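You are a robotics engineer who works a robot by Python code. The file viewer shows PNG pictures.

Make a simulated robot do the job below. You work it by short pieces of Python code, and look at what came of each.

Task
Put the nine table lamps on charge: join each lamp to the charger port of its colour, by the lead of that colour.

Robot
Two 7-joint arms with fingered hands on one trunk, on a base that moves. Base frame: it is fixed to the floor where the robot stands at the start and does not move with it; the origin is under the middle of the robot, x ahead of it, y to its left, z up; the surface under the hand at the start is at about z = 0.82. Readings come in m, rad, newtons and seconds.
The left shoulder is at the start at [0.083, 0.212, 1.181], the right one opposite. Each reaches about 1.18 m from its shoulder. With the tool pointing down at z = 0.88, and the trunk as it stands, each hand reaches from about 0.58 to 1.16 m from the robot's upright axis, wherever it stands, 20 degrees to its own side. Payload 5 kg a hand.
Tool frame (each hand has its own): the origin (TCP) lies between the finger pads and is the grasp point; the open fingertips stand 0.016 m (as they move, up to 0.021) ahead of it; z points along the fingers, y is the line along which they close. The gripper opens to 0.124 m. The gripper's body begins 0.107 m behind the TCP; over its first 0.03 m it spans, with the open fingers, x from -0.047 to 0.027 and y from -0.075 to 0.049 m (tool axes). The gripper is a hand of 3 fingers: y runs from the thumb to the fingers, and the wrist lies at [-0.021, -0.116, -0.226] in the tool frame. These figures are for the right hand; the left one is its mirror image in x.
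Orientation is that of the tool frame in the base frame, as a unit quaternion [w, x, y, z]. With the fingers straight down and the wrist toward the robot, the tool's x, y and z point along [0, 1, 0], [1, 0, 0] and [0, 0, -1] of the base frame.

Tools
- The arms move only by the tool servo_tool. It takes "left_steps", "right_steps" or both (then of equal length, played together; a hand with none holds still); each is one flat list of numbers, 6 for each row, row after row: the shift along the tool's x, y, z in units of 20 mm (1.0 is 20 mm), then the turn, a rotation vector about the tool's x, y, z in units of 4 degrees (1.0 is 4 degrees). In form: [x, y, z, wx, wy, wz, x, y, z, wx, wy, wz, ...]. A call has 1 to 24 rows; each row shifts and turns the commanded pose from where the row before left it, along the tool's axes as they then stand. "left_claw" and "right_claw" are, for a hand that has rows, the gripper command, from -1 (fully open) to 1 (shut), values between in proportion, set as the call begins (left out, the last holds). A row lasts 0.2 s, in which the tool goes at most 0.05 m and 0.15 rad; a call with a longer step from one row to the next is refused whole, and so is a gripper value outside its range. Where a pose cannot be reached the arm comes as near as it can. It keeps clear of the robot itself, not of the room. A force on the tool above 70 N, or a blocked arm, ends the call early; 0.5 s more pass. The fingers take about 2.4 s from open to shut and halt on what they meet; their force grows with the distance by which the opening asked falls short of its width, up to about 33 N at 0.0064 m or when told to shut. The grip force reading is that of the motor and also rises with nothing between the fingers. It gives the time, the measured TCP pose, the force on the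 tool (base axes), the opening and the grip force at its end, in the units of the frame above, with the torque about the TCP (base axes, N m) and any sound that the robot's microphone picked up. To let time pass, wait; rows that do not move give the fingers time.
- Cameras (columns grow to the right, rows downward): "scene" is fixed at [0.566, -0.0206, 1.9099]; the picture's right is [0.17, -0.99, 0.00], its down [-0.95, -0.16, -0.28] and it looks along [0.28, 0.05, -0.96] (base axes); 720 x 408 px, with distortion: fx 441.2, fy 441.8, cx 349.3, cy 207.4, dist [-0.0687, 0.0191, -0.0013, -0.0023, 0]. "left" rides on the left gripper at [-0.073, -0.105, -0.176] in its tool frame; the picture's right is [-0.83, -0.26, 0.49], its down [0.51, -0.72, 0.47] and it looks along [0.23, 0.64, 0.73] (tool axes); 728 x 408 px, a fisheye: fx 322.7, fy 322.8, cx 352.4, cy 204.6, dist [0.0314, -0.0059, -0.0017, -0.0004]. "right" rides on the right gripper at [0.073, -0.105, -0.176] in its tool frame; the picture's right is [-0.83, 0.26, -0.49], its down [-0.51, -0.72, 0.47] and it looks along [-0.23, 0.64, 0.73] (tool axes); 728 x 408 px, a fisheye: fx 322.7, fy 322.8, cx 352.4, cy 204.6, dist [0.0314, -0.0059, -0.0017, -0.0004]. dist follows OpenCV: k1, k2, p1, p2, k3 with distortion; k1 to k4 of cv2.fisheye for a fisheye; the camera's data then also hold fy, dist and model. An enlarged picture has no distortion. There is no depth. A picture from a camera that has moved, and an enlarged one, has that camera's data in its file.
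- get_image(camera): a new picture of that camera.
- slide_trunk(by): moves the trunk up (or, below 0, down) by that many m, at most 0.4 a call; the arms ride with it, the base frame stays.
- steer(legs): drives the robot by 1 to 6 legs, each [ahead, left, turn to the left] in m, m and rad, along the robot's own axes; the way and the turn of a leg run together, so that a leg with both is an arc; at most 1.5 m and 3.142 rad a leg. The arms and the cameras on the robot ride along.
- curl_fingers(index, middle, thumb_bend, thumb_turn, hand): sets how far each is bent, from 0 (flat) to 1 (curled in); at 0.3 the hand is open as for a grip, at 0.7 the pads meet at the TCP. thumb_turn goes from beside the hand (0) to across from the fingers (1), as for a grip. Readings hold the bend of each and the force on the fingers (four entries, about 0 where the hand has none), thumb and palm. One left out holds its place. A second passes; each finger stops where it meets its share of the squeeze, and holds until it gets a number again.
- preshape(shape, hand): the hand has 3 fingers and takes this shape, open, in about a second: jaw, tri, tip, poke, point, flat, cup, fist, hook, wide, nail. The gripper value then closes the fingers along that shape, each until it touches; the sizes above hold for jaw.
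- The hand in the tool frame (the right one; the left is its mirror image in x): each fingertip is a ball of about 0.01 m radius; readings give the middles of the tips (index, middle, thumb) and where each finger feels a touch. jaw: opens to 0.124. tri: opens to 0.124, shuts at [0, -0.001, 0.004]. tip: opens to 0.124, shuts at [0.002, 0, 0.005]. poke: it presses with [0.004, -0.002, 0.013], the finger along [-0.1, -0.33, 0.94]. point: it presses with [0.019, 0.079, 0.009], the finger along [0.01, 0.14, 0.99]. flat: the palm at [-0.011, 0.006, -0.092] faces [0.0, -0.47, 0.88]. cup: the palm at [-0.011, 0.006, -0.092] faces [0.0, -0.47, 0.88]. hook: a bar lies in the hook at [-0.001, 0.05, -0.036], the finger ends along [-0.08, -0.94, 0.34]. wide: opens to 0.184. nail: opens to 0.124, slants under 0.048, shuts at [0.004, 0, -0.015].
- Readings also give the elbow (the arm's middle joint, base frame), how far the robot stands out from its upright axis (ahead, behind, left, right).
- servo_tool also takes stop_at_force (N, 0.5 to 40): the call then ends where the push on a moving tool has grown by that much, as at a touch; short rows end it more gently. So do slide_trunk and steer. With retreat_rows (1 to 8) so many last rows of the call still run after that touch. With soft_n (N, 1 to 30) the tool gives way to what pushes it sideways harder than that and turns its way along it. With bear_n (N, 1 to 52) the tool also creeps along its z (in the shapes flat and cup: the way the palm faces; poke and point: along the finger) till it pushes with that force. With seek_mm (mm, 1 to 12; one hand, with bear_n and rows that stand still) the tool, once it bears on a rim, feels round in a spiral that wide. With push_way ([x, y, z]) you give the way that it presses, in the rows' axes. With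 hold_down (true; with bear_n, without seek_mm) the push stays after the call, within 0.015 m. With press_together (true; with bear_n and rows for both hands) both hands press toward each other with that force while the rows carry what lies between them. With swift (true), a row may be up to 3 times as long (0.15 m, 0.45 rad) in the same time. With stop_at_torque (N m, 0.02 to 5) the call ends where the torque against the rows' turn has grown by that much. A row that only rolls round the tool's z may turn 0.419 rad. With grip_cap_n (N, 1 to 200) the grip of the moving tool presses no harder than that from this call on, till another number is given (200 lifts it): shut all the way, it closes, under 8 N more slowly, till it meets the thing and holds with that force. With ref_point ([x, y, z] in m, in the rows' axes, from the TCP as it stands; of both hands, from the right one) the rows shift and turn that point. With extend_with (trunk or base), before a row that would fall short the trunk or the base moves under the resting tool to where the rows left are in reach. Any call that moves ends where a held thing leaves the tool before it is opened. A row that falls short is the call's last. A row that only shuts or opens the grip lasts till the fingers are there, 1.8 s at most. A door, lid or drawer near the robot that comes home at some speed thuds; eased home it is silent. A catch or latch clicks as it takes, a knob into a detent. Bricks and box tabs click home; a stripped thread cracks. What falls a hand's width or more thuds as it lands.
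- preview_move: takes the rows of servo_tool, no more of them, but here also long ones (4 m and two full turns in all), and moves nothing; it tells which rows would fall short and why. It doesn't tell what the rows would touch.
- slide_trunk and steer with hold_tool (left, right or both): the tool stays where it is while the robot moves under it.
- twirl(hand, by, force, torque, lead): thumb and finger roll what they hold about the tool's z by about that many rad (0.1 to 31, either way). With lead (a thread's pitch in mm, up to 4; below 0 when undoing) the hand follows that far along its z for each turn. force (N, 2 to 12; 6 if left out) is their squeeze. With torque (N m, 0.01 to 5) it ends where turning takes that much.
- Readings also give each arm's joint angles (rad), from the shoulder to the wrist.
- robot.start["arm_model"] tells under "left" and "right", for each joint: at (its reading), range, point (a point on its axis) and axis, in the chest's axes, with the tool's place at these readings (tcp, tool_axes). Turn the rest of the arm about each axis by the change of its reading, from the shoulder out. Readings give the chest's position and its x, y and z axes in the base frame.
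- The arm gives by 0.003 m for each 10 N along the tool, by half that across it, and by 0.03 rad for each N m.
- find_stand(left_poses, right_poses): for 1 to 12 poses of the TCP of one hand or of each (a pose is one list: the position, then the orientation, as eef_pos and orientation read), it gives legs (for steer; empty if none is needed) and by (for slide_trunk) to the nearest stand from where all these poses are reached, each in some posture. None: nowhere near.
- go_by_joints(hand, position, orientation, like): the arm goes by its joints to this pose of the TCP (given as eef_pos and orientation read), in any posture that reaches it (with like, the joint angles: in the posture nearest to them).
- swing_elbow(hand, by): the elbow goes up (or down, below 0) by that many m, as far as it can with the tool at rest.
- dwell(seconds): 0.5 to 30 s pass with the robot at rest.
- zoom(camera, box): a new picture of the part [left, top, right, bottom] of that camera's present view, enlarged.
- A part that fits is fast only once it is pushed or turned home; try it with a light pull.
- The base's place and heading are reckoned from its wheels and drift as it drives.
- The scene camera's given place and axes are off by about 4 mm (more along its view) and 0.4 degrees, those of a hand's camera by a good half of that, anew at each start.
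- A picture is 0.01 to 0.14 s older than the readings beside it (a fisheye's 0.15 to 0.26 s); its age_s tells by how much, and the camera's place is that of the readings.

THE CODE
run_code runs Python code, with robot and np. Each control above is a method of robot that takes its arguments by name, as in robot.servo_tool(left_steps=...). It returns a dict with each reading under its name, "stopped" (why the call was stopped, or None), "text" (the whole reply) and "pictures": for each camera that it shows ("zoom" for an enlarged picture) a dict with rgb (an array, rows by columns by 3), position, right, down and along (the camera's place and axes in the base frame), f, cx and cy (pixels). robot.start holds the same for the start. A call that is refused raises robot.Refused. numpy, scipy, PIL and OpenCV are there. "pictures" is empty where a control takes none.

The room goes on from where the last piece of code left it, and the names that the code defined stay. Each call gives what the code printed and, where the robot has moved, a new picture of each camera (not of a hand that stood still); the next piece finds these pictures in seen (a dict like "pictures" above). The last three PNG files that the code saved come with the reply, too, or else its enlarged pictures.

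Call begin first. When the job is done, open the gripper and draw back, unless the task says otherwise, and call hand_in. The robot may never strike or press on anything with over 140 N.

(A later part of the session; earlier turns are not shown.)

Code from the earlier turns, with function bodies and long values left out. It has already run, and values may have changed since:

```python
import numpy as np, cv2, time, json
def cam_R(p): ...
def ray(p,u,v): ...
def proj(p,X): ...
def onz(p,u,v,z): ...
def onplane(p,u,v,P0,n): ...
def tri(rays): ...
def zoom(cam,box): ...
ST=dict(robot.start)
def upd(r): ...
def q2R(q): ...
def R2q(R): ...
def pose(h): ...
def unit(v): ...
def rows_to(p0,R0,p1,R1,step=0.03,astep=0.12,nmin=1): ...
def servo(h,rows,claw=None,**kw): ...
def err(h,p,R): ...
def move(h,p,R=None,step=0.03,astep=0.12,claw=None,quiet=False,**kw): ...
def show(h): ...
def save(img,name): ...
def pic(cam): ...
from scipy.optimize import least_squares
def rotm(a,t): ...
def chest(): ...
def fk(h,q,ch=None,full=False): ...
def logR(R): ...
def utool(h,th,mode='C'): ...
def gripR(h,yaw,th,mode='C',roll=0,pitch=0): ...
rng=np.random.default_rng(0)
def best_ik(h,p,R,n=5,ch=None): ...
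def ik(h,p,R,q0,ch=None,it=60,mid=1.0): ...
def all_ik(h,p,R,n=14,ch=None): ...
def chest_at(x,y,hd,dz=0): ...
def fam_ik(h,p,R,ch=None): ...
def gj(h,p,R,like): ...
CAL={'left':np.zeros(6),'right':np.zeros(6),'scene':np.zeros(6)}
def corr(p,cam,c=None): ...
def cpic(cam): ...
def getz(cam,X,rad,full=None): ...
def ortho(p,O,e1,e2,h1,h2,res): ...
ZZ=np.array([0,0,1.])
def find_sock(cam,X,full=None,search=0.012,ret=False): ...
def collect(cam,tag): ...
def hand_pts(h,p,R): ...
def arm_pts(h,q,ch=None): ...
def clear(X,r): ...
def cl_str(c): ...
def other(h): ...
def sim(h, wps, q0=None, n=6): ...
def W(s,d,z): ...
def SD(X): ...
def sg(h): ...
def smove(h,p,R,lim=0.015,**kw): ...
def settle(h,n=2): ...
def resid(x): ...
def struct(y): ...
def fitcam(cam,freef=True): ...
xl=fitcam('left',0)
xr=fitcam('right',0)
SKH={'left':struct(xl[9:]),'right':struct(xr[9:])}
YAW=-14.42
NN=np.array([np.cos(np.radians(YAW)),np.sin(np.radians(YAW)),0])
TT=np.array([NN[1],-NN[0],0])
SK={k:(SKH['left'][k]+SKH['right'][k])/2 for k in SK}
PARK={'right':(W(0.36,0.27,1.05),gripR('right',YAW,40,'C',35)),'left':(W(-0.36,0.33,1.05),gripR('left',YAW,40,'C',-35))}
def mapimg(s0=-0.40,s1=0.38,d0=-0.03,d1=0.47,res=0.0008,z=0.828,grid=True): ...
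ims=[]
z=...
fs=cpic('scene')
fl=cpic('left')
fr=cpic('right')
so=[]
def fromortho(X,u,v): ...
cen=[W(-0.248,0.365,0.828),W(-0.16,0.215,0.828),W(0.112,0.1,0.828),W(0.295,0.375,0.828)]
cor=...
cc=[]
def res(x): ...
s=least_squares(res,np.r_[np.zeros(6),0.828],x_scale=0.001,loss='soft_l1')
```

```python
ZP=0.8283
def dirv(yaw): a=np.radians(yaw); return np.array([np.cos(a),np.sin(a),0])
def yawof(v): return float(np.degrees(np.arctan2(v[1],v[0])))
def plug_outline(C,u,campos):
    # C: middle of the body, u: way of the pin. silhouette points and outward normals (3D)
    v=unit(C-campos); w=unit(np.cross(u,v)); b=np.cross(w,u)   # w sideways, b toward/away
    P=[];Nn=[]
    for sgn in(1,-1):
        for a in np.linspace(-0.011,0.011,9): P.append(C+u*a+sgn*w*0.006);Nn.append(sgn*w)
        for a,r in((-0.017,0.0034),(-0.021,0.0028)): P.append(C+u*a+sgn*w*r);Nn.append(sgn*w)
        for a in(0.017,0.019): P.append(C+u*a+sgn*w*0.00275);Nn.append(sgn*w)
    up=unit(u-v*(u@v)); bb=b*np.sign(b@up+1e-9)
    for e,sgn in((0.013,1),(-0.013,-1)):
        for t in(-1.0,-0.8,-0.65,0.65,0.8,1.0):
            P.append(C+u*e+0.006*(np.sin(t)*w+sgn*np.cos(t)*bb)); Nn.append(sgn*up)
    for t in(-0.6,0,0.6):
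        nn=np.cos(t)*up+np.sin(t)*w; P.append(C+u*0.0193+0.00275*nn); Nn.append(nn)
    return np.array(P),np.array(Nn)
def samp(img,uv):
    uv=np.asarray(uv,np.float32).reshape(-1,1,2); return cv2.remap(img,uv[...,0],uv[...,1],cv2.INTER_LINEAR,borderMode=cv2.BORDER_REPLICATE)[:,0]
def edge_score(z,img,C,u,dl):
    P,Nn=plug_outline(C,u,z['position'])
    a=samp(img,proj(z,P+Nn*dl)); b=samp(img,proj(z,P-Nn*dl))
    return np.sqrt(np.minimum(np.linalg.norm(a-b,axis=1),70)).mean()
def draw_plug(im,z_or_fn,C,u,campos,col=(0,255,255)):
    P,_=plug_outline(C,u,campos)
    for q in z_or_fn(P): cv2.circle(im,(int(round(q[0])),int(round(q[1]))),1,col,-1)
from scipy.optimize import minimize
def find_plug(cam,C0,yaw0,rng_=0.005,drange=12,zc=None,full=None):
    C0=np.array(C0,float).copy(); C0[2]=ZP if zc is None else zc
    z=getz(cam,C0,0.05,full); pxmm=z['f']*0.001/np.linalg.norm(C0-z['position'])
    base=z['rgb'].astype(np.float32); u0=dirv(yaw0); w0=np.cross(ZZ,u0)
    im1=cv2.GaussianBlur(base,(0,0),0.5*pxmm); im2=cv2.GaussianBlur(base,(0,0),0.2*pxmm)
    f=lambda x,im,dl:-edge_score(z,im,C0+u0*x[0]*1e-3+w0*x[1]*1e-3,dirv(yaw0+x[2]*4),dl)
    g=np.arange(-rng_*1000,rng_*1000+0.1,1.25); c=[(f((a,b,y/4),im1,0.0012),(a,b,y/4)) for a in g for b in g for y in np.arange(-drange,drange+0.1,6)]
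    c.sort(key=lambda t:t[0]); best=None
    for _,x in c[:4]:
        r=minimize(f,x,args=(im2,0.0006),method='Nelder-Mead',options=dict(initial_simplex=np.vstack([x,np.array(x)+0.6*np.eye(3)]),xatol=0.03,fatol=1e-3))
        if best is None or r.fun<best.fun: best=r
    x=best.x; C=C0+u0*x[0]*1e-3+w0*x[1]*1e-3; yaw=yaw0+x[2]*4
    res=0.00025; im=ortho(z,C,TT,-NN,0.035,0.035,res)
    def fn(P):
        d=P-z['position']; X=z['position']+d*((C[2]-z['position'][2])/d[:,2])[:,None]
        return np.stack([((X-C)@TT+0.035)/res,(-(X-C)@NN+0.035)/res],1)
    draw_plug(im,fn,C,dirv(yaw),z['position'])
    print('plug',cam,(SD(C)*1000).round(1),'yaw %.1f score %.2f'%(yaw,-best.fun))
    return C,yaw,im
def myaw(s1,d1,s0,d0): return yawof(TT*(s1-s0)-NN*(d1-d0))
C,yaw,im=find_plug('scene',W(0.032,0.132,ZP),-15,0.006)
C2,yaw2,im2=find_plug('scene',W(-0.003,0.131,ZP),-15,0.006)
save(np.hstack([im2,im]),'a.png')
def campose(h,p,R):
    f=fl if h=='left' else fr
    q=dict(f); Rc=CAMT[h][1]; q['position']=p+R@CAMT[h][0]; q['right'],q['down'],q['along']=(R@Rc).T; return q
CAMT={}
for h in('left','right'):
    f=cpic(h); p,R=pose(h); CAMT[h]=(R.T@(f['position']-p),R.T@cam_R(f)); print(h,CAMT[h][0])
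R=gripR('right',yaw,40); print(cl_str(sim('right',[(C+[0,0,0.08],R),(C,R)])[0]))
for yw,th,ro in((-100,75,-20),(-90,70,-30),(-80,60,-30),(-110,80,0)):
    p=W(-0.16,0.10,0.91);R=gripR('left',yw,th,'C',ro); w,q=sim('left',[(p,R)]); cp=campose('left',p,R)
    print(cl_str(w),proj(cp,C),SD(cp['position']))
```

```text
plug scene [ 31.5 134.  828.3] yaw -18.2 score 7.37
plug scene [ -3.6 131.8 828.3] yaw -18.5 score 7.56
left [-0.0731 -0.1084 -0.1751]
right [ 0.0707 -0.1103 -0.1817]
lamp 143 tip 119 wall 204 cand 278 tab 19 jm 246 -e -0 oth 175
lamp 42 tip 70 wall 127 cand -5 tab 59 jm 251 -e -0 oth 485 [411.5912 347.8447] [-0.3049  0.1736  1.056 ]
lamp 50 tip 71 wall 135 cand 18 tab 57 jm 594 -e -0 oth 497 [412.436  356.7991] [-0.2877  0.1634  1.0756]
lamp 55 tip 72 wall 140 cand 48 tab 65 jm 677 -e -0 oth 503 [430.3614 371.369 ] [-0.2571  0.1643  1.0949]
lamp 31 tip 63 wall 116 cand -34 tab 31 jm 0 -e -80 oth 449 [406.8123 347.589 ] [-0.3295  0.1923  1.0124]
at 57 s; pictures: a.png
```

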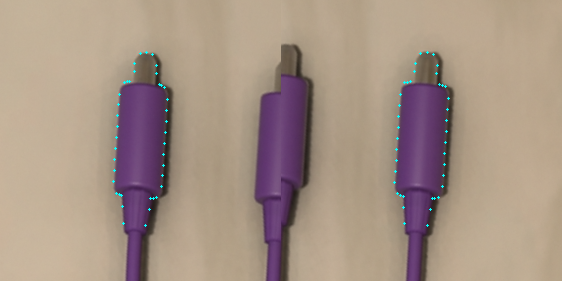

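```python
def obs_pose(h,Pc,target,lim=0.03,verbose=False):
    tc,Rc=CAMT[h]; f=dict(fl if h=='left' else fr); f['right'],f['down'],f['along']=Rc.T; f['position']=tc
    v=unit(np.array(target)-Pc); best=None; q0=np.array(ST[h+'_joint angles'])
    Xo,ro=arm_pts(other(h),ST[other(h)+'_joint angles'])
    for px in (((500,190),(480,300),(450,90)) if h=='left' else ((220,190),(240,300),(260,90))):
        dt=ray(f,*px)[1]; ax=np.cross(dt,v); R0=rotm(unit(ax),np.arccos(dt@v))
        for a in np.arange(0,360,20):
            R=rotm(v,np.radians(a))@R0; p=Pc-R@tc
            X,r=hand_pts(h,p,R); c=clear(X,r)
            if min(c.values())<lim or p[2]<0.87: continue
            q,e,mg,pts=ik(h,p,R,q0,it=30)
            if e>0.002 or mg<0.25: continue
            X,r=arm_pts(h,q); c=clear(X,r); oth=(np.linalg.norm(X[:,None]-Xo[None],axis=2)-r[:,None]-ro[None]).min()
            if min(c.values())<lim or oth<0.04: continue
            cost=np.linalg.norm(q-q0)-2*min(mg,0.6)
            if best is None or cost<best[0]: best=(cost,p,R,q)
    return best
CP2,Y2=C.copy(),yaw
upd(robot.servo_tool(right_steps=[0]*6,right_claw=0.67)); print(ST['right_opening'],ST['right_fingertips'])
R=gripR('right',Y2,40)
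def tipmid(h): t=np.array(ST[h+'_fingertips']); return (t[0]+t[2])/2
TM={'right':np.array([0.001,-0.001,0.0045]),'left':np.array([-0.001,-0.001,0.0045])}
smove('right',CP2+[0,0,0.09]-R@TM['right'],R)
smove('right',CP2+[0,0,0.035]-R@TM['right'],R); settle('right')
Ch,Yh,im=find_plug('right',CP2,Y2,0.003,6)
save(im,'a.png')
for Pc in(W(-0.2,0.12,0.98),W(-0.2,0.15,1.02),W(-0.22,0.2,1.0)):
    b=obs_pose('left',Pc,CP2)
    print(None if b is None else (b[0],SD(b[1]),b[3],cl_str(sim('left',[(b[1],b[2])])[0])))
```

```text
0.0222 [[0.0015, 0.0191, 0.004], [-0.0131, -0.0049, -0.0576], [0.0005, -0.0197, 0.0022]]
move right err [-1.   0.6  0.4] 0.24 F [0.2, 0.3, 0.1]
move right err [ 1.7 -0.4  0.4] 0.29 F [-0.3, 0.8, 0.5]
plug right [ 35.4 135.3 828.3] yaw -19.3 score 4.07
None
None
None
at 64 s; pictures: scene, right, a.png
```

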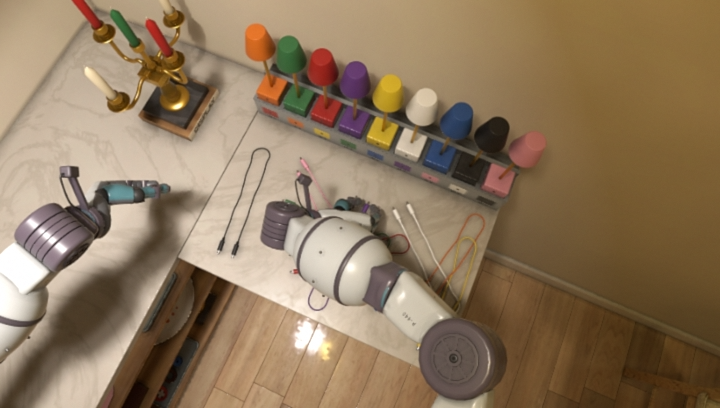

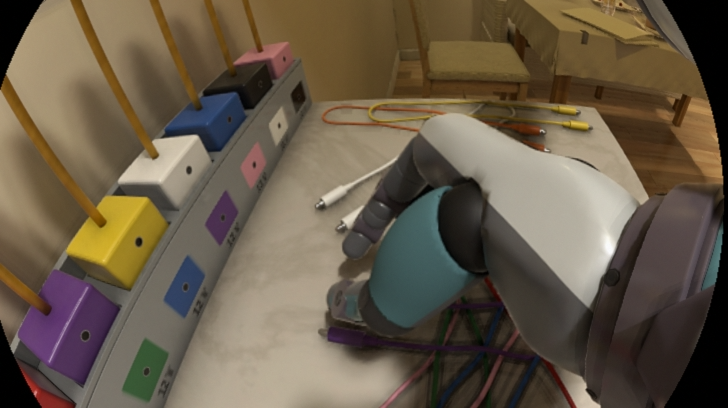

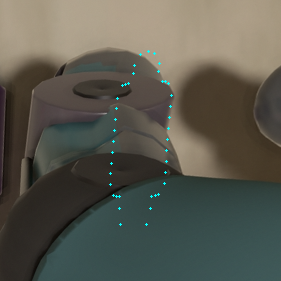

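```python
smove('right',CP2+[0,0,0.04]-dirv(Y2)*0.045-R@TM['right'],R); settle('right')
Ch,Yh,im=find_plug('right',CP2,Y2,0.003,6)
Ch1,Yh1,im1=find_plug('right',C2,yaw2,0.003,6)
Cl,Yl,im2=find_plug('left',C2,yaw2,0.003,6)
save(np.hstack([im,im1,im2]),'a.png')
p,R_=pose('right')
z=getz('right',p+R_@np.array([0,0,-0.01]),0.05); save(z['rgb'],'b.png')
show('right')
```

```text
move right err [ 1.1  0.9 -1.3] 0.52 F [-0.2, -0.1, 0.6]
plug right [ 29.4 136.6 828.3] yaw -18.5 score 7.78
plug right [ -5.7 134.3 828.3] yaw -16.8 score 8.05
Traceback (most recent call last):
  File "code22", line 5, in <module>
    Cl,Yl,im2=find_plug('left',C2,yaw2,0.003,6)
              ~~~~~~~~~^^^^^^^^^^^^^^^^^^^^^^^^
  File "code20", line 32, in find_plug
    z=getz(cam,C0,0.05,full); pxmm=z['f']*0.001/np.linalg.norm(C0-z['position'])
                                   ~^^^^^
TypeError: 'NoneType' object is not subscriptable
at 65 s; pictures: scene, right, 259_zoom.png, 261_zoom.png
```

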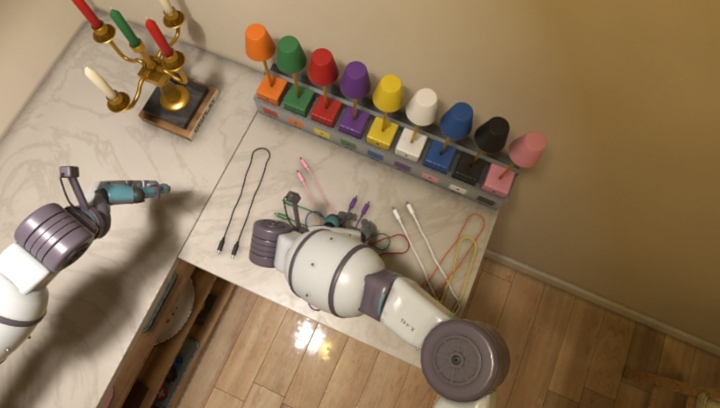

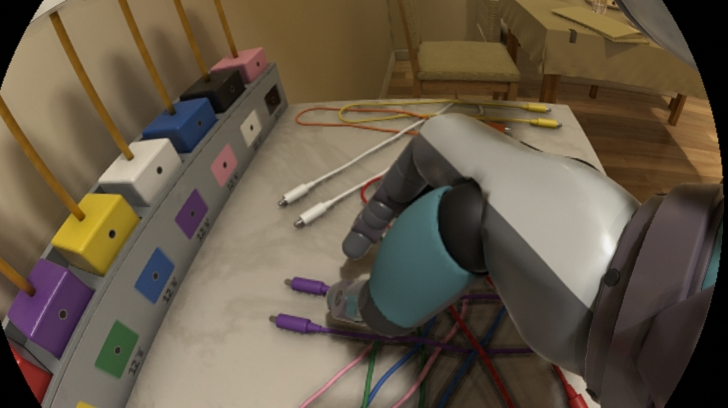

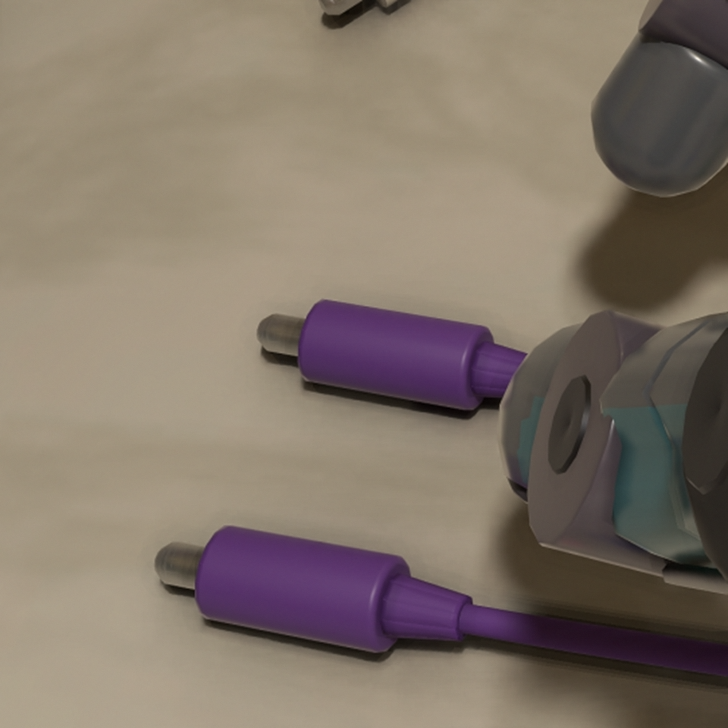

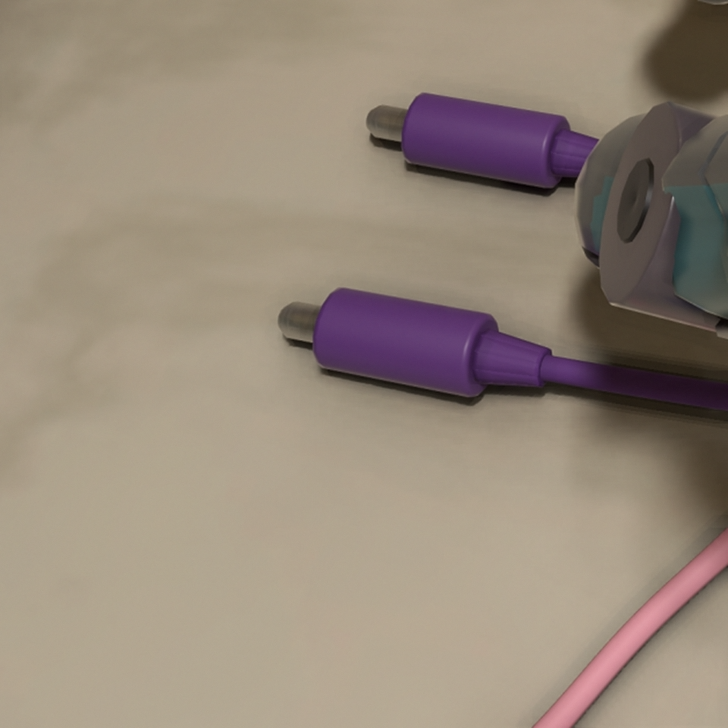

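```python
G=(Ch*0.6+CP2*0.4)-dirv(Y2)*0.003
R=gripR('right',-18.3,40)
move('right',G+[0,0,0.025]-R@TM['right'],R)
move('right',G+[0,0,0.012]-R@TM['right'],R); settle('right',3)
print(ST['right_mean force'],err('right',G+[0,0,0.012]-R@TM['right'],R))
r=move('right',G+[0,0,-0.002]-R@TM['right'],R,step=0.0012,stop_at_force=2.5)
print(r['text'])
p,R_=pose('right'); t=np.array(ST['right_fingertips']); print([SD(p+R_@a)*1000 for a in t])
z=getz('right',p+R_@np.array([0.005,0,0.01]),0.04); save(z['rgb'],'b.png')
```

```text
move right err [ 0.2 -0.7 -2.2] 0.31 F [-0.1, 0.7, 0.5]
move right err [-0.9 -0.1 -1.1] 0.34 F [0.0, 0.3, 0.3]
[0.13, 0.15, 0.04] (array([-1.7,  0.5,  0.8]), 0.34)
STOPPED stopped in row 11 (right hand): the force on the tool changed by as much as was asked; the commanded pose now lies on the row's line, as far along as the tool got
move right err [ 0.5 -0.1  7.6] 0.43 F [-1.1, -0.7, 1.6]
t: 70.2
left_eef_pos: [0.787, 0.4144, 1.0536]
left_orientation: [0.288, 0.011, 0.903, -0.319]
left_wrist_force: [0.0, 0.0, 0.5]
left_wrist_torque: [0.0, -0.03, 0.0]
left_opening: 0.0247
left_finger_force: 0.0
left_shape: tip
left_bend: [0.61, 0.93, 0.62, 1.0]
left_finger forces: [0.0, 0.0, 0.0, 0.1, 0.1, 0.0]
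left_fingertips: [[-0.0028, 0.022, 0.0049], [0.0127, -0.0038, -0.0567], [-0.0004, -0.0228, 0.0045]]
left_joint angles: [2.087, 1.295, -1.375, 1.88, -1.855, 1.271, -0.789]
left_elbow: [0.2462, 0.6623, 1.179]
right_eef_pos: [0.8731, -0.0115, 0.8367]
right_orientation: [0.051, 0.928, -0.148, 0.337]
right_wrist_force: [-1.1, -0.7, 1.6]
right_wrist_torque: [0.02, 0.01, 0.02]
right_opening: 0.0178
right_finger_force: 0.1
right_shape: tip
right_bend: [0.62, 0.93, 0.64, 1.0]
right_finger forces: [0.0, 0.0, 0.0, 0.0, 1.5, 0.0]
right_fingertips: [[0.0028, 0.0203, 0.0063], [-0.0132, -0.0043, -0.0565], [0.0002, -0.0208, 0.004]]
right_touch: [-, -, [-0.008, -0.0233, 0.0152]]
right_joint angles: [2.187, 0.042, -2.098, 1.272, -1.955, 1.773, 0.232]
right_elbow: [0.5657, -0.2053, 1.1903]
right joints allow a turn about the tool's z of: [3.491, -1.92]
trunk travel left (down, up): [-0.371, 0.193]
robot x, y, heading: [-0.0021, 0.0033, 0.002]
stands out: [0.899, 0.28, 0.745, 0.294]
chest position: [0.0654, 0.0006, 1.1866]
chest axes: [[0.8533, 0.0, -0.5215], [0.0, 1.0, 0.0001], [0.5215, -0.0001, 0.8533]]
stopped in row 11 (right hand): the force on the tool changed by as much as was asked; the commanded pose now lies on the row's line, as far along as the tool got
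[array([ 51.3899, 136.8019, 833.5562]), array([ 23.7358, 187.7053, 871.6232]), array([ 10.1542, 137.6866, 833.8643])]
at 70 s; pictures: scene, right, b.png
```

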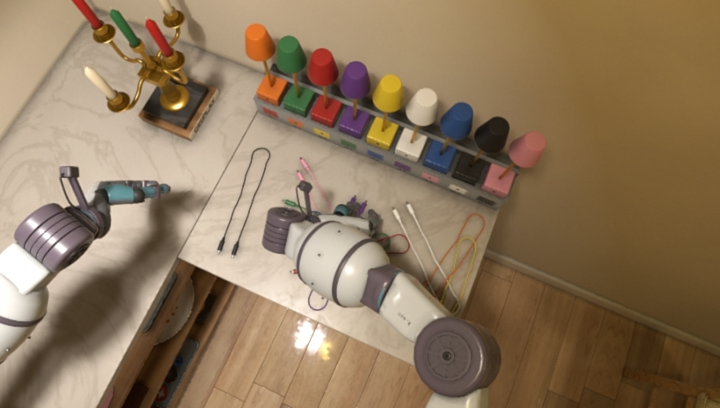

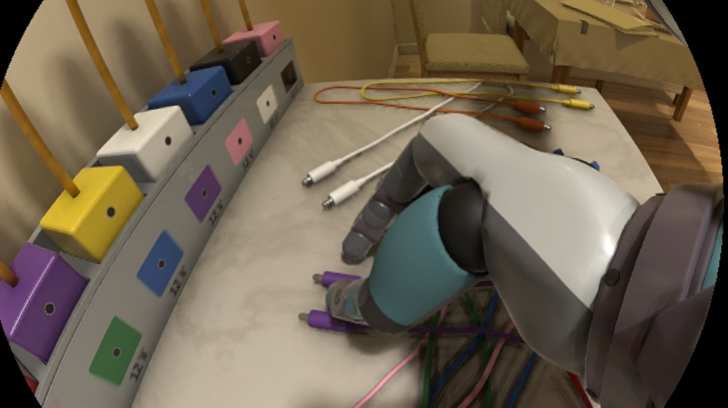

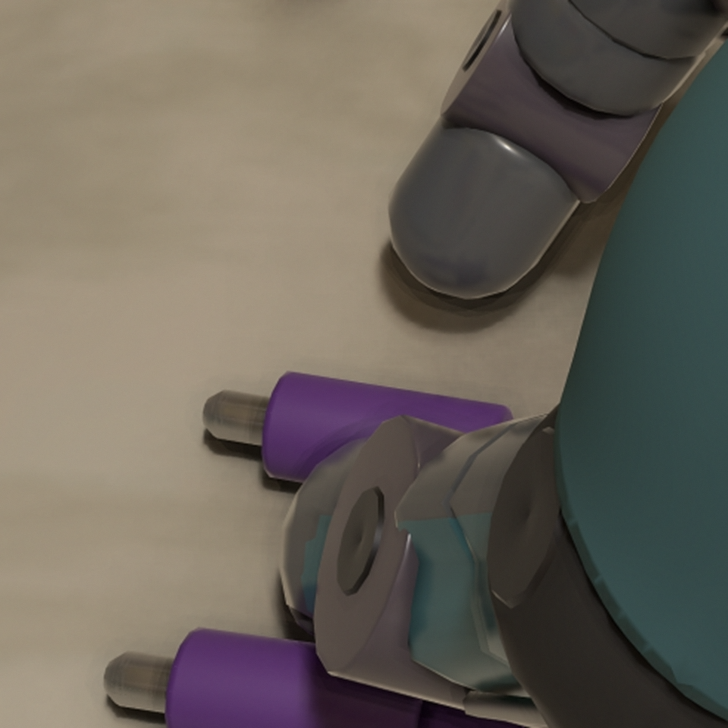

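```python
ZT=0.820; ZP=0.826
def brief(h,r=None):
    print(h[0],'t',ST['t'],'SD',(SD(pose(h)[0])*1000).round(1),'F',ST[h+'_wrist_force'],'open',ST[h+'_opening'],'grip',ST[h+'_finger_force'],'ff',ST[h+'_finger forces'])
    if r is not None:
        print('   tips',ST[h+'_fingertips'][0],ST[h+'_fingertips'][2],'touch',r.get(h+'_touch'),'stopped',r['stopped'])
        for l in r['text'].split('\n'):
            if 'sound' in l or 'heard' in l: print('   ',l)
r=servo('right',[[0]*6]*6,claw=1,grip_cap_n=12); brief('right',r)
r=servo('right',[[0]*6]*3); brief('right',r)
p,R_=pose('right'); z=getz('right',p+R_@np.array([0.005,0,0.01]),0.04); save(z['rgb'],'b.png')
```

```text
r t 72.0 SD [ 31.1 142.9 838.6] F [0.5, 0.3, 3.8] open 0.0 grip 5.5 ff [4.6, 0.0, 0.1, 0.1, 4.1, 0.0]
   tips [0.0033, 0.0059, 0.0046] [0.0006, -0.0097, 0.0032] touch [[0.0005, 0.0031, 0.0091], None, [-0.0024, -0.0036, 0.0084]] stopped None
r t 72.8 SD [ 31.1 142.9 838.6] F [-0.1, 1.0, 3.3] open 0.0 grip 5.5 ff [4.7, 0.0, 0.1, 0.1, 3.9, 0.1]
   tips [0.0033, 0.0059, 0.0046] [0.0004, -0.0091, 0.0032] touch [[-0.0004, 0.0036, 0.0087], None, [-0.0023, -0.0042, 0.0081]] stopped None
at 73 s; pictures: scene, right, b.png
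```

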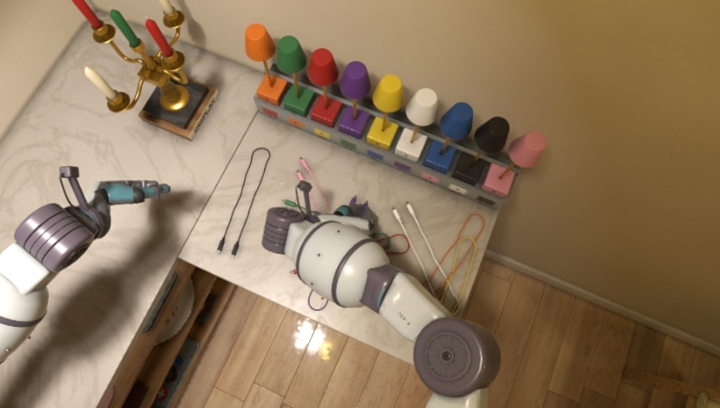

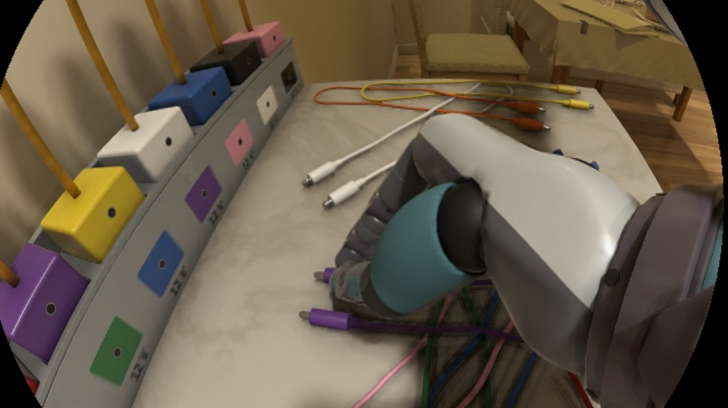

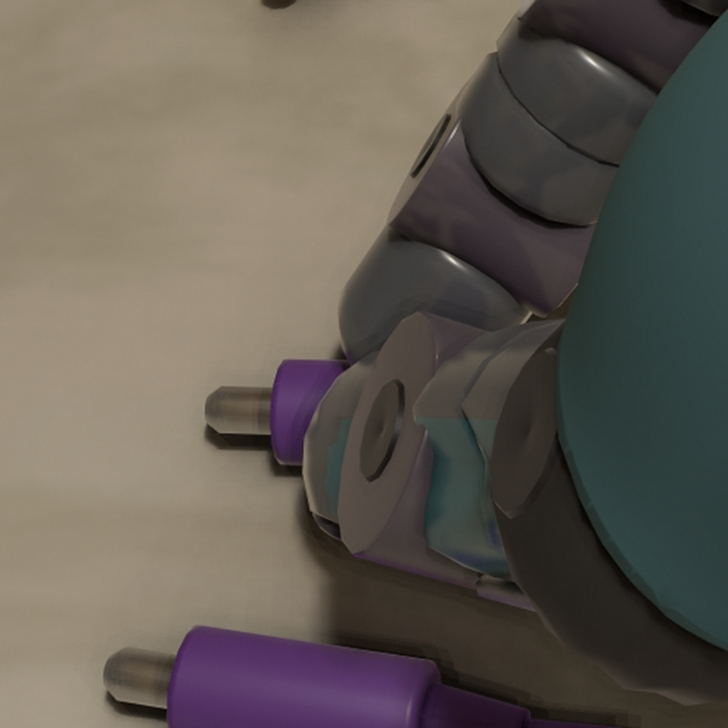

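```python
r=servo('right',[[0]*6]*3,claw=0.67)
p,R_=pose('right'); move('right',p+[0,0,0.08])
Rv=gripR('right',10,85,'C',10)
print(cl_str(sim('right',[(W(0.1,0.2,1.25),Rv)])[0]))
smove('right',W(0.1,0.2,1.25),Rv)
def toolview(cam,h,axes,c=(0,0,-0.02),hs=0.045,res=0.00025):
    p,R=pose(h); X=p+R@np.array(c); z=getz(cam,X,hs*1.3)
    e1,e2=R@np.array(axes[0],float),R@np.array(axes[1],float)
    im=ortho(z,X,e1,e2,hs,hs,res)
    for t in ST[h+'_fingertips']:
        d=p+R@np.array(t)-z['position']; n=np.cross(e1,e2); Y=z['position']+d*((X-z['position'])@n)/(d@n)
        cv2.drawMarker(im,(int(((Y-X)@e1+hs)/res),int(((Y-X)@e2+hs)/res)),(255,0,0),cv2.MARKER_CROSS,8,1)
    return im
ims=[]
r=servo('right',[[0]*6]*3,claw=0.8); ims.append(toolview('scene','right',((0,-1,0),(0,0,1)))); print(ST['right_opening'],ST['right_fingertips'])
upd(robot.preshape(shape='nail',hand='right'))
r=servo('right',[[0]*6]*10,claw=0.67); ims.append(toolview('scene','right',((0,-1,0),(0,0,1)))); print(ST['right_opening'],ST['right_fingertips'])
r=servo('right',[[0]*6]*3,claw=0.85); ims.append(toolview('scene','right',((0,-1,0),(0,0,1)))); print(ST['right_opening'],ST['right_fingertips'])
save(np.hstack(ims),'a.png')
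```

```text
move right err [0.7 1.8 1.4] 0.11 F [-0.2, 0.8, 0.0]
lamp 165 tip 135 wall 220 cand 308 tab 146 jm 209 -e -0 oth 195
move right err [-0.5 -1.3  0.4] 0.42 F [0.0, -0.2, -0.7]
0.0125 [[0.0019, 0.016, 0.0054], [-0.0132, -0.0043, -0.0572], [0.0004, -0.0166, 0.003]]
0.0215 [[0.0042, 0.0207, -0.0131], [-0.0133, -0.0044, -0.0556], [0.0043, -0.0213, -0.0173]]
0.0084 [[0.0055, 0.0143, -0.0139], [-0.0138, -0.0043, -0.0568], [0.0027, -0.0154, -0.0174]]
at 88 s; pictures: scene, right, a.png
```

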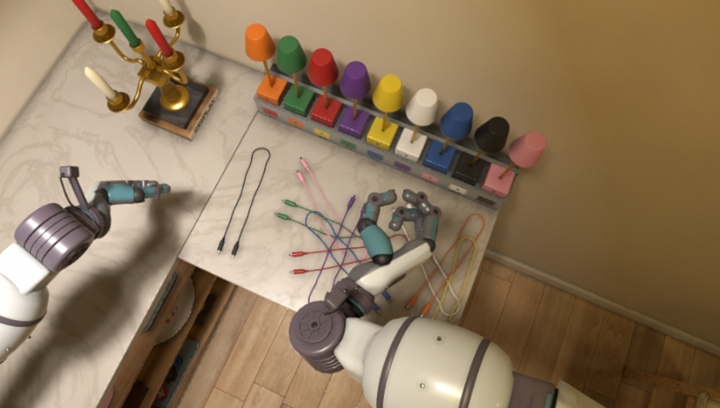

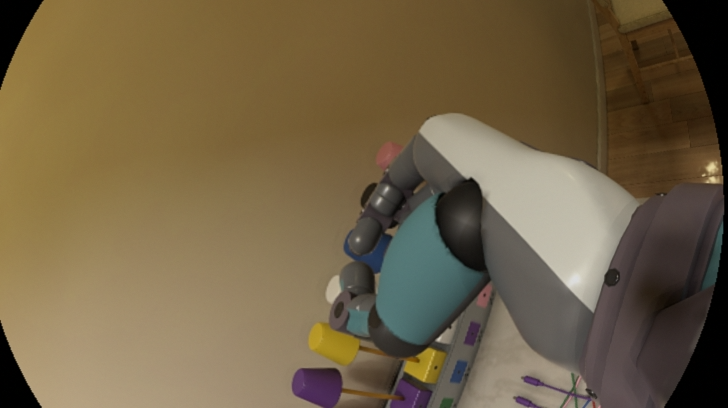

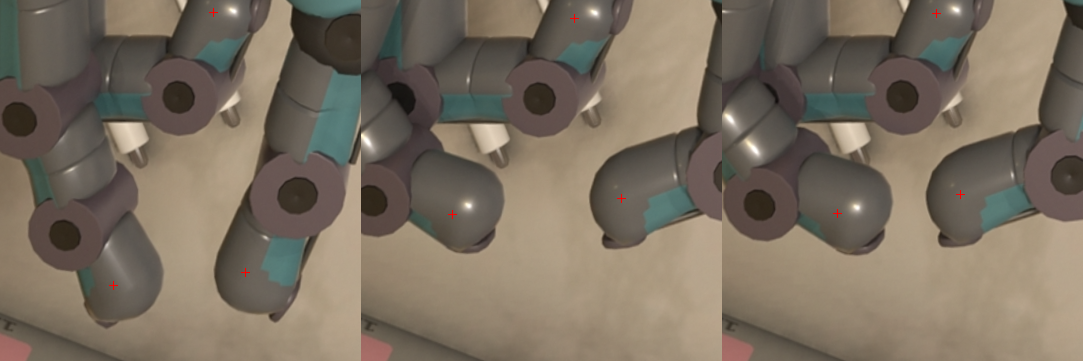

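```python
TH=40
def claw_for(w): return 1-2*w/0.124
def hold(h,n=2,**kw): return servo(h,[[0]*6]*n,**kw)
def fine(h,p,R,tol=0.0007,n=3):
    for i in range(n):
        move(h,p,R,quiet=True); hold(h,2)
        if np.linalg.norm(pose(h)[0]-p)<tol: break
def shape(h,s,w=None):
    if ST[h+'_shape']!=s: upd(robot.preshape(shape=s,hand=h))
    if w is not None: hold(h,1,claw=claw_for(w),grip_cap_n=200); hold(h,2)
def down_touch(h,dist,F=2.5,step=0.0012):
    p,R=pose(h); return move(h,p-[0,0,dist],R,step=step,stop_at_force=F,quiet=True)
h='right'
R=gripR(h,-18.3,TH)
smove(h,CP2+[0,0,0.12]-dirv(Y2)*0.05,R)
shape(h,'tip',0.02)
smove(h,CP2+[0,0,0.04]-dirv(Y2)*0.05-R@TM[h],R); hold(h)
Ch,Yh,im=find_plug('right',Ch,-24,0.003,6)
Cs,Ys,im1=find_plug('scene',Ch,-24,0.003,6)
R=gripR(h,-18.3,TH)
G=Ch-dirv(Yh)*0.003
move(h,G+[0,0,0.03]-R@TM[h],R); fine(h,G+[0,0,0.014]-R@TM[h],R)
r=down_touch(h,0.012); brief(h,r)
move(h,pose(h)[0]+[0,0,0.002],R,quiet=True)
r=hold(h,6,claw=claw_for(0.085)); brief(h,r)
save(np.hstack([im,im1]),'a.png')
```

```text
move right err [-1.2  2.2 -3.4] 0.27 F [0.2, 0.3, 0.4]
move right err [0.4 0.9 0.7] 0.21 F [-0.8, 0.3, 0.1]
plug right [ 28.  134.9 826. ] yaw -13.0 score 8.02
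plug scene [ 28.6 132.7 826. ] yaw -14.3 score 7.53
move right err [-1.1  1.1  1.5] 0.27 F [-0.1, -0.8, -0.1]
STOPPED stopped in row 9 (right hand): the force on the tool changed by as much as was asked; the commanded pose now lies on the row's line, as far along as the tool got
r t 103.0 SD [ 28.5 143.8 836.6] F [0.1, -0.4, 2.5] open 0.0186 grip 0.0 ff [0.0, 0.0, 0.0, 0.1, 1.9, 0.0]
   tips [0.0017, 0.0205, 0.0051] [0.0003, -0.0196, 0.0039] touch [None, None, [-0.007, -0.0227, 0.0164]] stopped stopped in row 9 (right hand): the force on the tool changed by as much as was asked; the commanded pose now lies on the row's line, as far along as the tool got
r t 106.2 SD [ 28.5 142.7 838.1] F [-0.9, 0.9, 0.4] open 0.0875 grip 0.0 ff [0.0, 0.1, 0.0, 0.0, 0.0, 0.1]
   tips [-0.0004, 0.052, 0.0055] [-0.0003, -0.0529, 0.0039] touch None stopped None
at 106 s; pictures: scene, right, a.png
```

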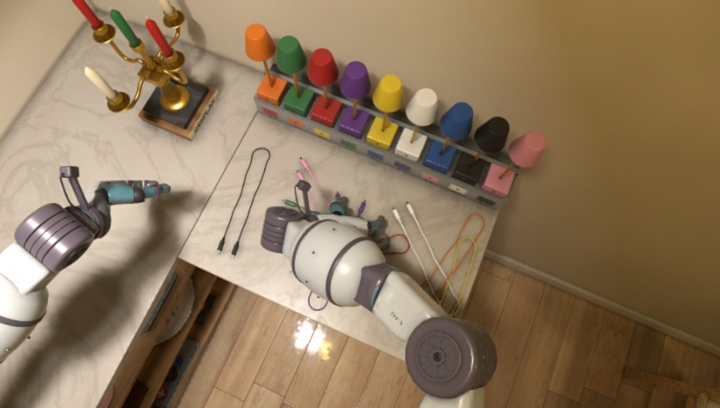

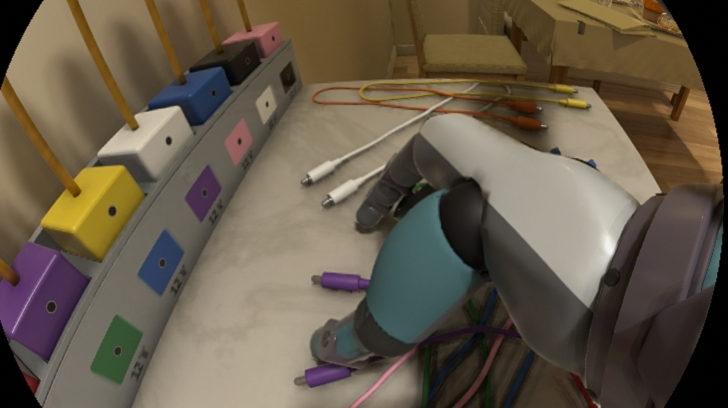

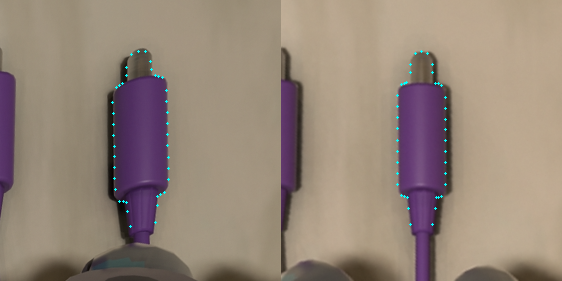

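```python
NM={'right':np.array([0.004,0,-0.015]),'left':np.array([-0.004,0,-0.015])}
move(h,pose(h)[0]+[0,0,0.035],R,quiet=True)
shape(h,'nail',0.022); print(ST['right_opening'],ST['right_fingertips'])
R=gripR(h,Yh,TH)
smove(h,Ch+[0,0,0.05]-dirv(Yh)*0.05-R@NM[h],R,lim=0.005); hold(h)
Ch,Yh,im=find_plug('right',Ch,Yh,0.003,6)
R=gripR(h,Yh,TH); G=Ch-dirv(Yh)*0.003
move(h,G+[0,0,0.035]-R@NM[h],R); fine(h,G+[0,0,0.016]-R@NM[h],R)
r=down_touch(h,0.014); brief(h,r)
p,R_=pose(h); print([(SD(p+R_@a)*1000).round(1) for a in np.array(ST['right_fingertips'])], SD(G))
z=getz('right',G,0.04); i1=z['rgb'][::2,::2]
DN=list(utool(h,TH)[1])
r=hold(h,6,claw=1,grip_cap_n=6,bear_n=3,push_way=DN); brief(h,r)
z=getz('right',G,0.04); i2=z['rgb'][::2,::2]
save(np.hstack([i1,i2]),'b.png')
```

```text
0.0218 [[0.0051, 0.0211, -0.0137], [-0.0138, -0.0043, -0.0568], [0.003, -0.0218, -0.0167]]
move right err [-1.2 -0.5  1.3] 0.41 F [-0.7, -1.1, 0.1]
plug right [ 22.3 134.1 826. ] yaw -13.5 score 8.13
move right err [ 1.4  1.5 -1.2] 0.26 F [0.8, 0.6, 0.5]
STOPPED stopped in row 12 (right hand): the force on the tool changed by as much as was asked; the commanded pose now lies on the row's line, as far along as the tool got
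r t 118.6 SD [ 19.8 130.1 817.1] F [1.1, -0.9, 0.0] open 0.0214 grip 0.1 ff [0.0, 0.1, 0.1, 0.0, 0.6, 0.1]
   tips [0.0051, 0.0211, -0.0137] [0.003, -0.0218, -0.0167] touch [None, None, [-0.0029, -0.0235, -0.0064]] stopped stopped in row 12 (right hand): the force on the tool changed by as much as was asked; the commanded pose now lies on the row's line, as far along as the tool got
[array([ 41. , 134.6, 830.8]), array([ 16.3, 177.1, 851.8]), array([ -1.8, 138.8, 831.9])] [0.0223 0.1371 0.826 ]
r t 121.6 SD [ 21.6 130.  816.9] F [1.0, -0.3, 4.6] open 0.0042 grip 6.1 ff [5.9, 0.0, 0.0, 0.0, 8.2, 0.1]
   tips [0.0058, 0.0095, -0.0148] [0.0033, -0.0152, -0.0179] touch [[0.004, 0.0035, -0.013], None, [0.0018, -0.0111, -0.0092]] stopped None
at 122 s; pictures: scene, right, b.png
```

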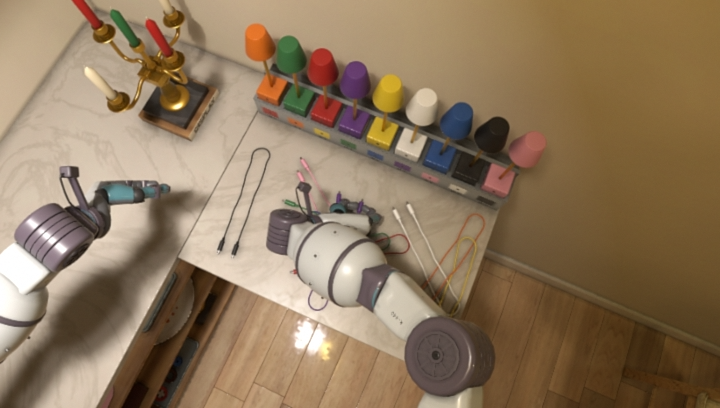

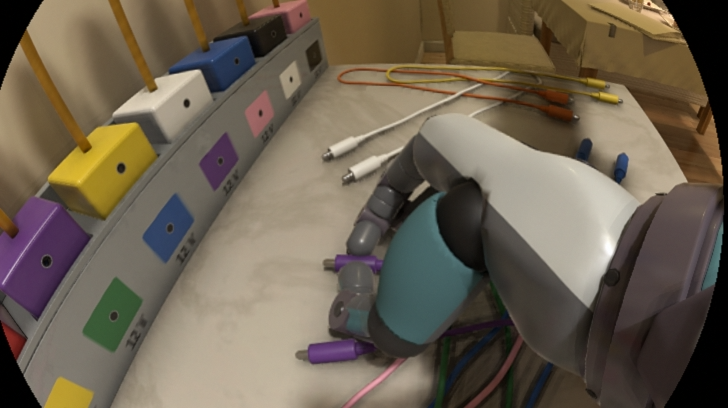

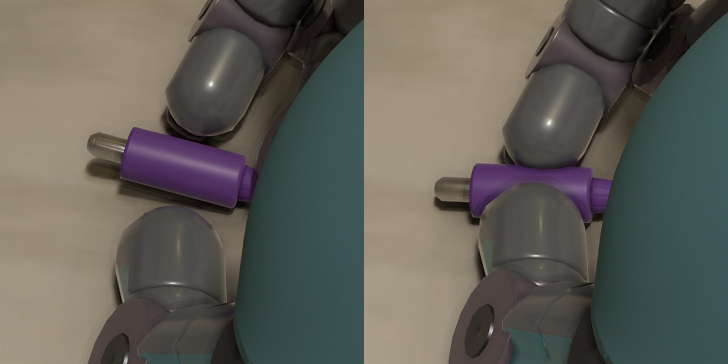

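```python
p,R_=pose(h)
r=move(h,p+[0,0,0.03],R,step=0.006); r=hold(h,2); brief(h,r)
p,R_=pose(h); z=getz('right',p+R_@NM[h],0.04); i1=z['rgb'][::2,::2]
r=hold(h,4,claw=1,grip_cap_n=15); brief(h,r)
p,R_=pose(h); z=getz('right',p+R_@NM[h],0.04); i2=z['rgb'][::2,::2]
z=getz('scene',p+R_@NM[h],0.06); i3=cv2.resize(z['rgb'],(638,364))
save(np.hstack([i1,i2]),'b.png'); save(i3,'c.png')
```

```text
move right err [ 0.2  1.4 -2.3] 0.37 F [-0.3, 1.0, -0.5]
r t 123.6 SD [ 20.  130.1 844.5] F [0.0, -0.3, -0.2] open 0.0042 grip 3.1 ff [2.7, 0.1, 0.0, 0.0, 2.7, 0.1]
   tips [0.0058, 0.0095, -0.0148] [0.0034, -0.0156, -0.0173] touch [[0.0029, 0.0038, -0.0115], None, [0.0019, -0.0077, -0.0116]] stopped None
r t 124.5 SD [ 19.9 130.  844.5] F [-0.2, 0.1, -1.5] open 0.0036 grip 7.0 ff [5.6, 0.0, 0.0, 0.1, 5.4, 0.0]
   tips [0.0058, 0.0095, -0.0148] [0.003, -0.0152, -0.0151] touch [[0.0029, 0.0028, -0.0104], None, [0.0045, -0.0078, -0.0101]] stopped None
at 125 s; pictures: scene, right, b.png, c.png
```

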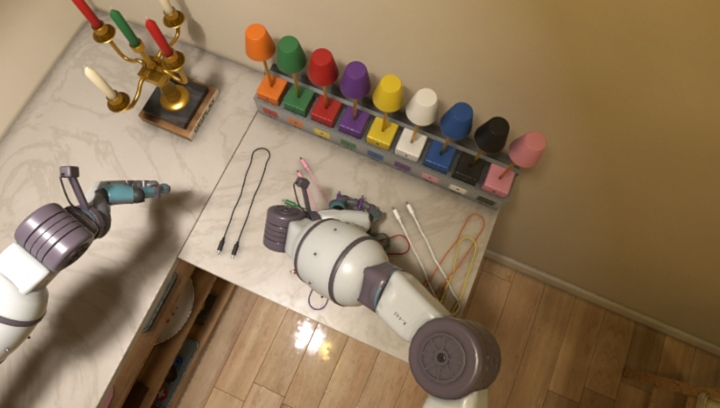

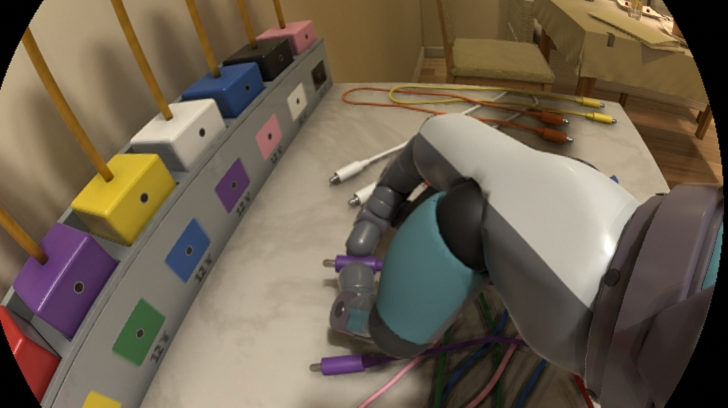

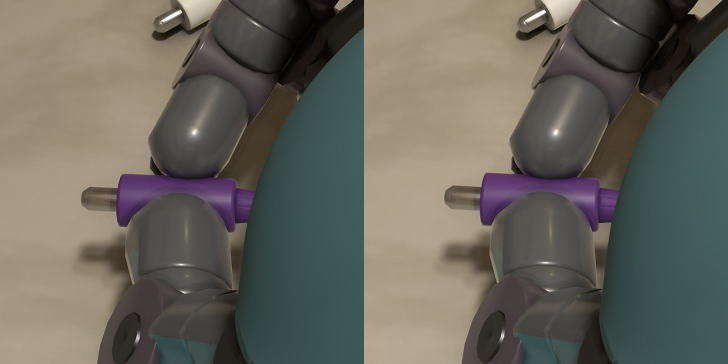

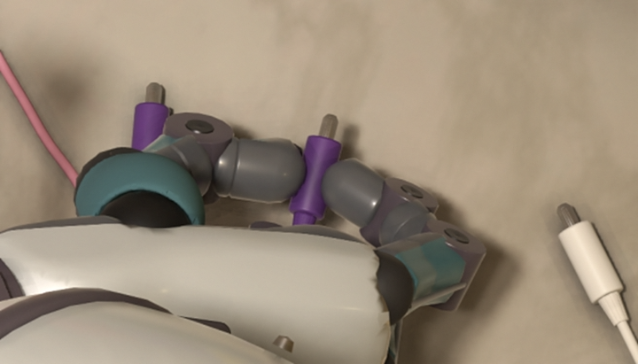

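```python
r=hold(h,4,claw=1,grip_cap_n=30); brief(h,r)
r=hold(h,4,claw=1,grip_cap_n=200); brief(h,r)
def held_outline(C,u,campos):
    v=unit(C-campos); w=unit(np.cross(u,v)); b=np.cross(w,u); P=[];Nn=[];Wt=[]
    for sgn in(1,-1):
        for a in np.linspace(-0.012,0.012,13): P.append(C+u*a+sgn*w*0.006);Nn.append(sgn*w);Wt.append(1 if abs(a)>0.007 else 0.25)
        for a,r in((-0.016,0.0036),(-0.019,0.0031),(-0.022,0.0027)): P.append(C+u*a+sgn*w*r);Nn.append(sgn*w);Wt.append(0.6)
        for a in(0.0155,0.017,0.018,0.019): P.append(C+u*a+sgn*w*0.00275);Nn.append(sgn*w);Wt.append(1.3)
    up=unit(u-v*(u@v)); bb=b*np.sign(b@up+1e-9)
    for e,sgn in((0.013,1),(-0.013,-1)):
        for t in(-1.0,-0.8,-0.65,0.65,0.8,1.0):
            P.append(C+u*e+0.006*(np.sin(t)*w+sgn*np.cos(t)*bb)); Nn.append(sgn*up);Wt.append(1 if sgn>0 else 0.5)
    for t in(-0.8,-0.4,0,0.4,0.8):
        nn=np.cos(t)*up+np.sin(t)*w; P.append(C+u*0.0193+0.00275*nn); Nn.append(nn);Wt.append(1.3)
    return np.array(P),np.array(Nn),np.array(Wt)
def fit_held(cams,C0,u0,sig=(3,1.0,2),srch=1.0):
    # sig: prior (mm) along, sideways, up
    u0=unit(u0); p,Rt=pose(HH); w0=unit(Rt[:,1]-u0*(Rt[:,1]@u0)); b0=np.cross(u0,w0); V=[]
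    for cam in cams:
        z=getz(cam,C0,0.045)
        if z is None: continue
        pxmm=z['f']*0.001/np.linalg.norm(C0-z['position']); base=z['rgb'].astype(np.float32)
        V.append((z,cv2.GaussianBlur(base,(0,0),0.5*pxmm),cv2.GaussianBlur(base,(0,0),0.18*pxmm)))
    def par(x): return C0+(u0*x[0]+w0*x[1]+b0*x[2])*1e-3, unit(u0+(w0*x[3]+b0*x[4])*0.06)
    def f(x,lv,dl,each=False):
        C,u=par(x); s=[]
        for v in V:
            z=v[0]; P,Nn,Wt=held_outline(C,u,z['position']); a=samp(v[lv],proj(z,np.vstack([P+Nn*dl,P-Nn*dl])))
            s.append((np.sqrt(np.minimum(np.linalg.norm(a[:len(P)]-a[len(P):],axis=1),70))*Wt).sum()/Wt.sum())
        if each: return np.round(s,2)
        return -sum(s)+0.03*sum((x[i]/sig[i])**2 for i in range(3))+0.004*(x[3]**2+x[4]**2)
    xs=rng.normal(size=(1500,5))*np.array([sig[0],sig[1],sig[2],1.8,1.8])*srch*0.8; sc=[f(x,1,0.0012) for x in xs]; best=None
    for i in np.argsort(sc)[:6]:
        x=xs[i]
        for lv,dl,st in((1,0.001,0.8),(2,0.0005,0.3)):
            r=minimize(f,x,args=(lv,dl),method='Nelder-Mead',options=dict(initial_simplex=np.vstack([x,x+st*np.eye(5)]),xatol=0.04,fatol=2e-3,maxfev=400)); x=r.x
        if best is None or r.fun<best.fun: best=r
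    C,u=par(best.x); ims=[]
    for v in V:
        z=v[0]; vv=unit(C-z['position']); e1=unit(u-vv*(u@vv)); e2=np.cross(vv,e1); res=0.0002
        im=ortho(z,C+u*0.005,e1,e2,0.034,0.022,res); P,_,_=held_outline(C,u,z['position'])
        d=P-z['position']; O=C+u*0.005; X=z['position']+d*(((O-z['position'])@vv)/(d@vv))[:,None]
        for q in np.stack([((X-O)@e1+0.034)/res,((X-O)@e2+0.022)/res],1): cv2.circle(im,(int(round(q[0])),int(round(q[1]))),1,(0,255,255),-1)
        ims.append(im)
    print('held: C tool',(Rt.T@(C-p)*1000).round(1),'u tool',(Rt.T@u).round(3),'yaw %.1f pitch %.1f'%(yawof(u),np.degrees(np.arcsin(u[2]))),'score',f(best.x,2,0.0005,True))
    return C,u,np.hstack(ims)
HH=h; p,R_=pose(h); ut=utool(h,TH)[0]
t0=time.time()
C,u,im=fit_held(['right','scene'],p+R_@(np.array([0.003,-0.002,-0.011])+ut*0.002),R_@ut,sig=(3,2,2))
C1,u1,im1=fit_held(['right'],p+R_@(np.array([0.003,-0.002,-0.011])+ut*0.002),R_@ut)
print(time.time()-t0)
save(np.hstack([im,im1]),'a.png')
```

```text
r t 125.7 SD [ 19.9 130.  844.5] F [-0.9, 0.7, 0.0] open 0.0021 grip 13.2 ff [11.9, 0.0, 0.1, 0.1, 11.6, 0.0]
   tips [0.0058, 0.0095, -0.0148] [0.003, -0.0152, -0.0151] touch [[0.0039, 0.0045, -0.0089], None, [0.0046, -0.0079, -0.0077]] stopped None
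r t 126.6 SD [ 19.9 130.  844.5] F [0.0, -0.8, 0.5] open 0.0021 grip 15.1 ff [12.8, 0.1, 0.0, 0.0, 12.5, 0.0]
   tips [0.0058, 0.0095, -0.0148] [0.003, -0.0152, -0.0151] touch [[0.0039, 0.0036, -0.0083], None, [0.0038, -0.009, -0.0089]] stopped None
held: C tool [ 1.5 -2.4 -8.1] u tool [ 0.839 -0.084  0.538] yaw -8.5 pitch 7.2 score [6.49 4.77]
held: C tool [ 1.5 -3.  -9.3] u tool [ 0.821 -0.078  0.566] yaw -8.9 pitch 5.4 score [6.56]
11.238081693649292
at 127 s; pictures: scene, a.png
```

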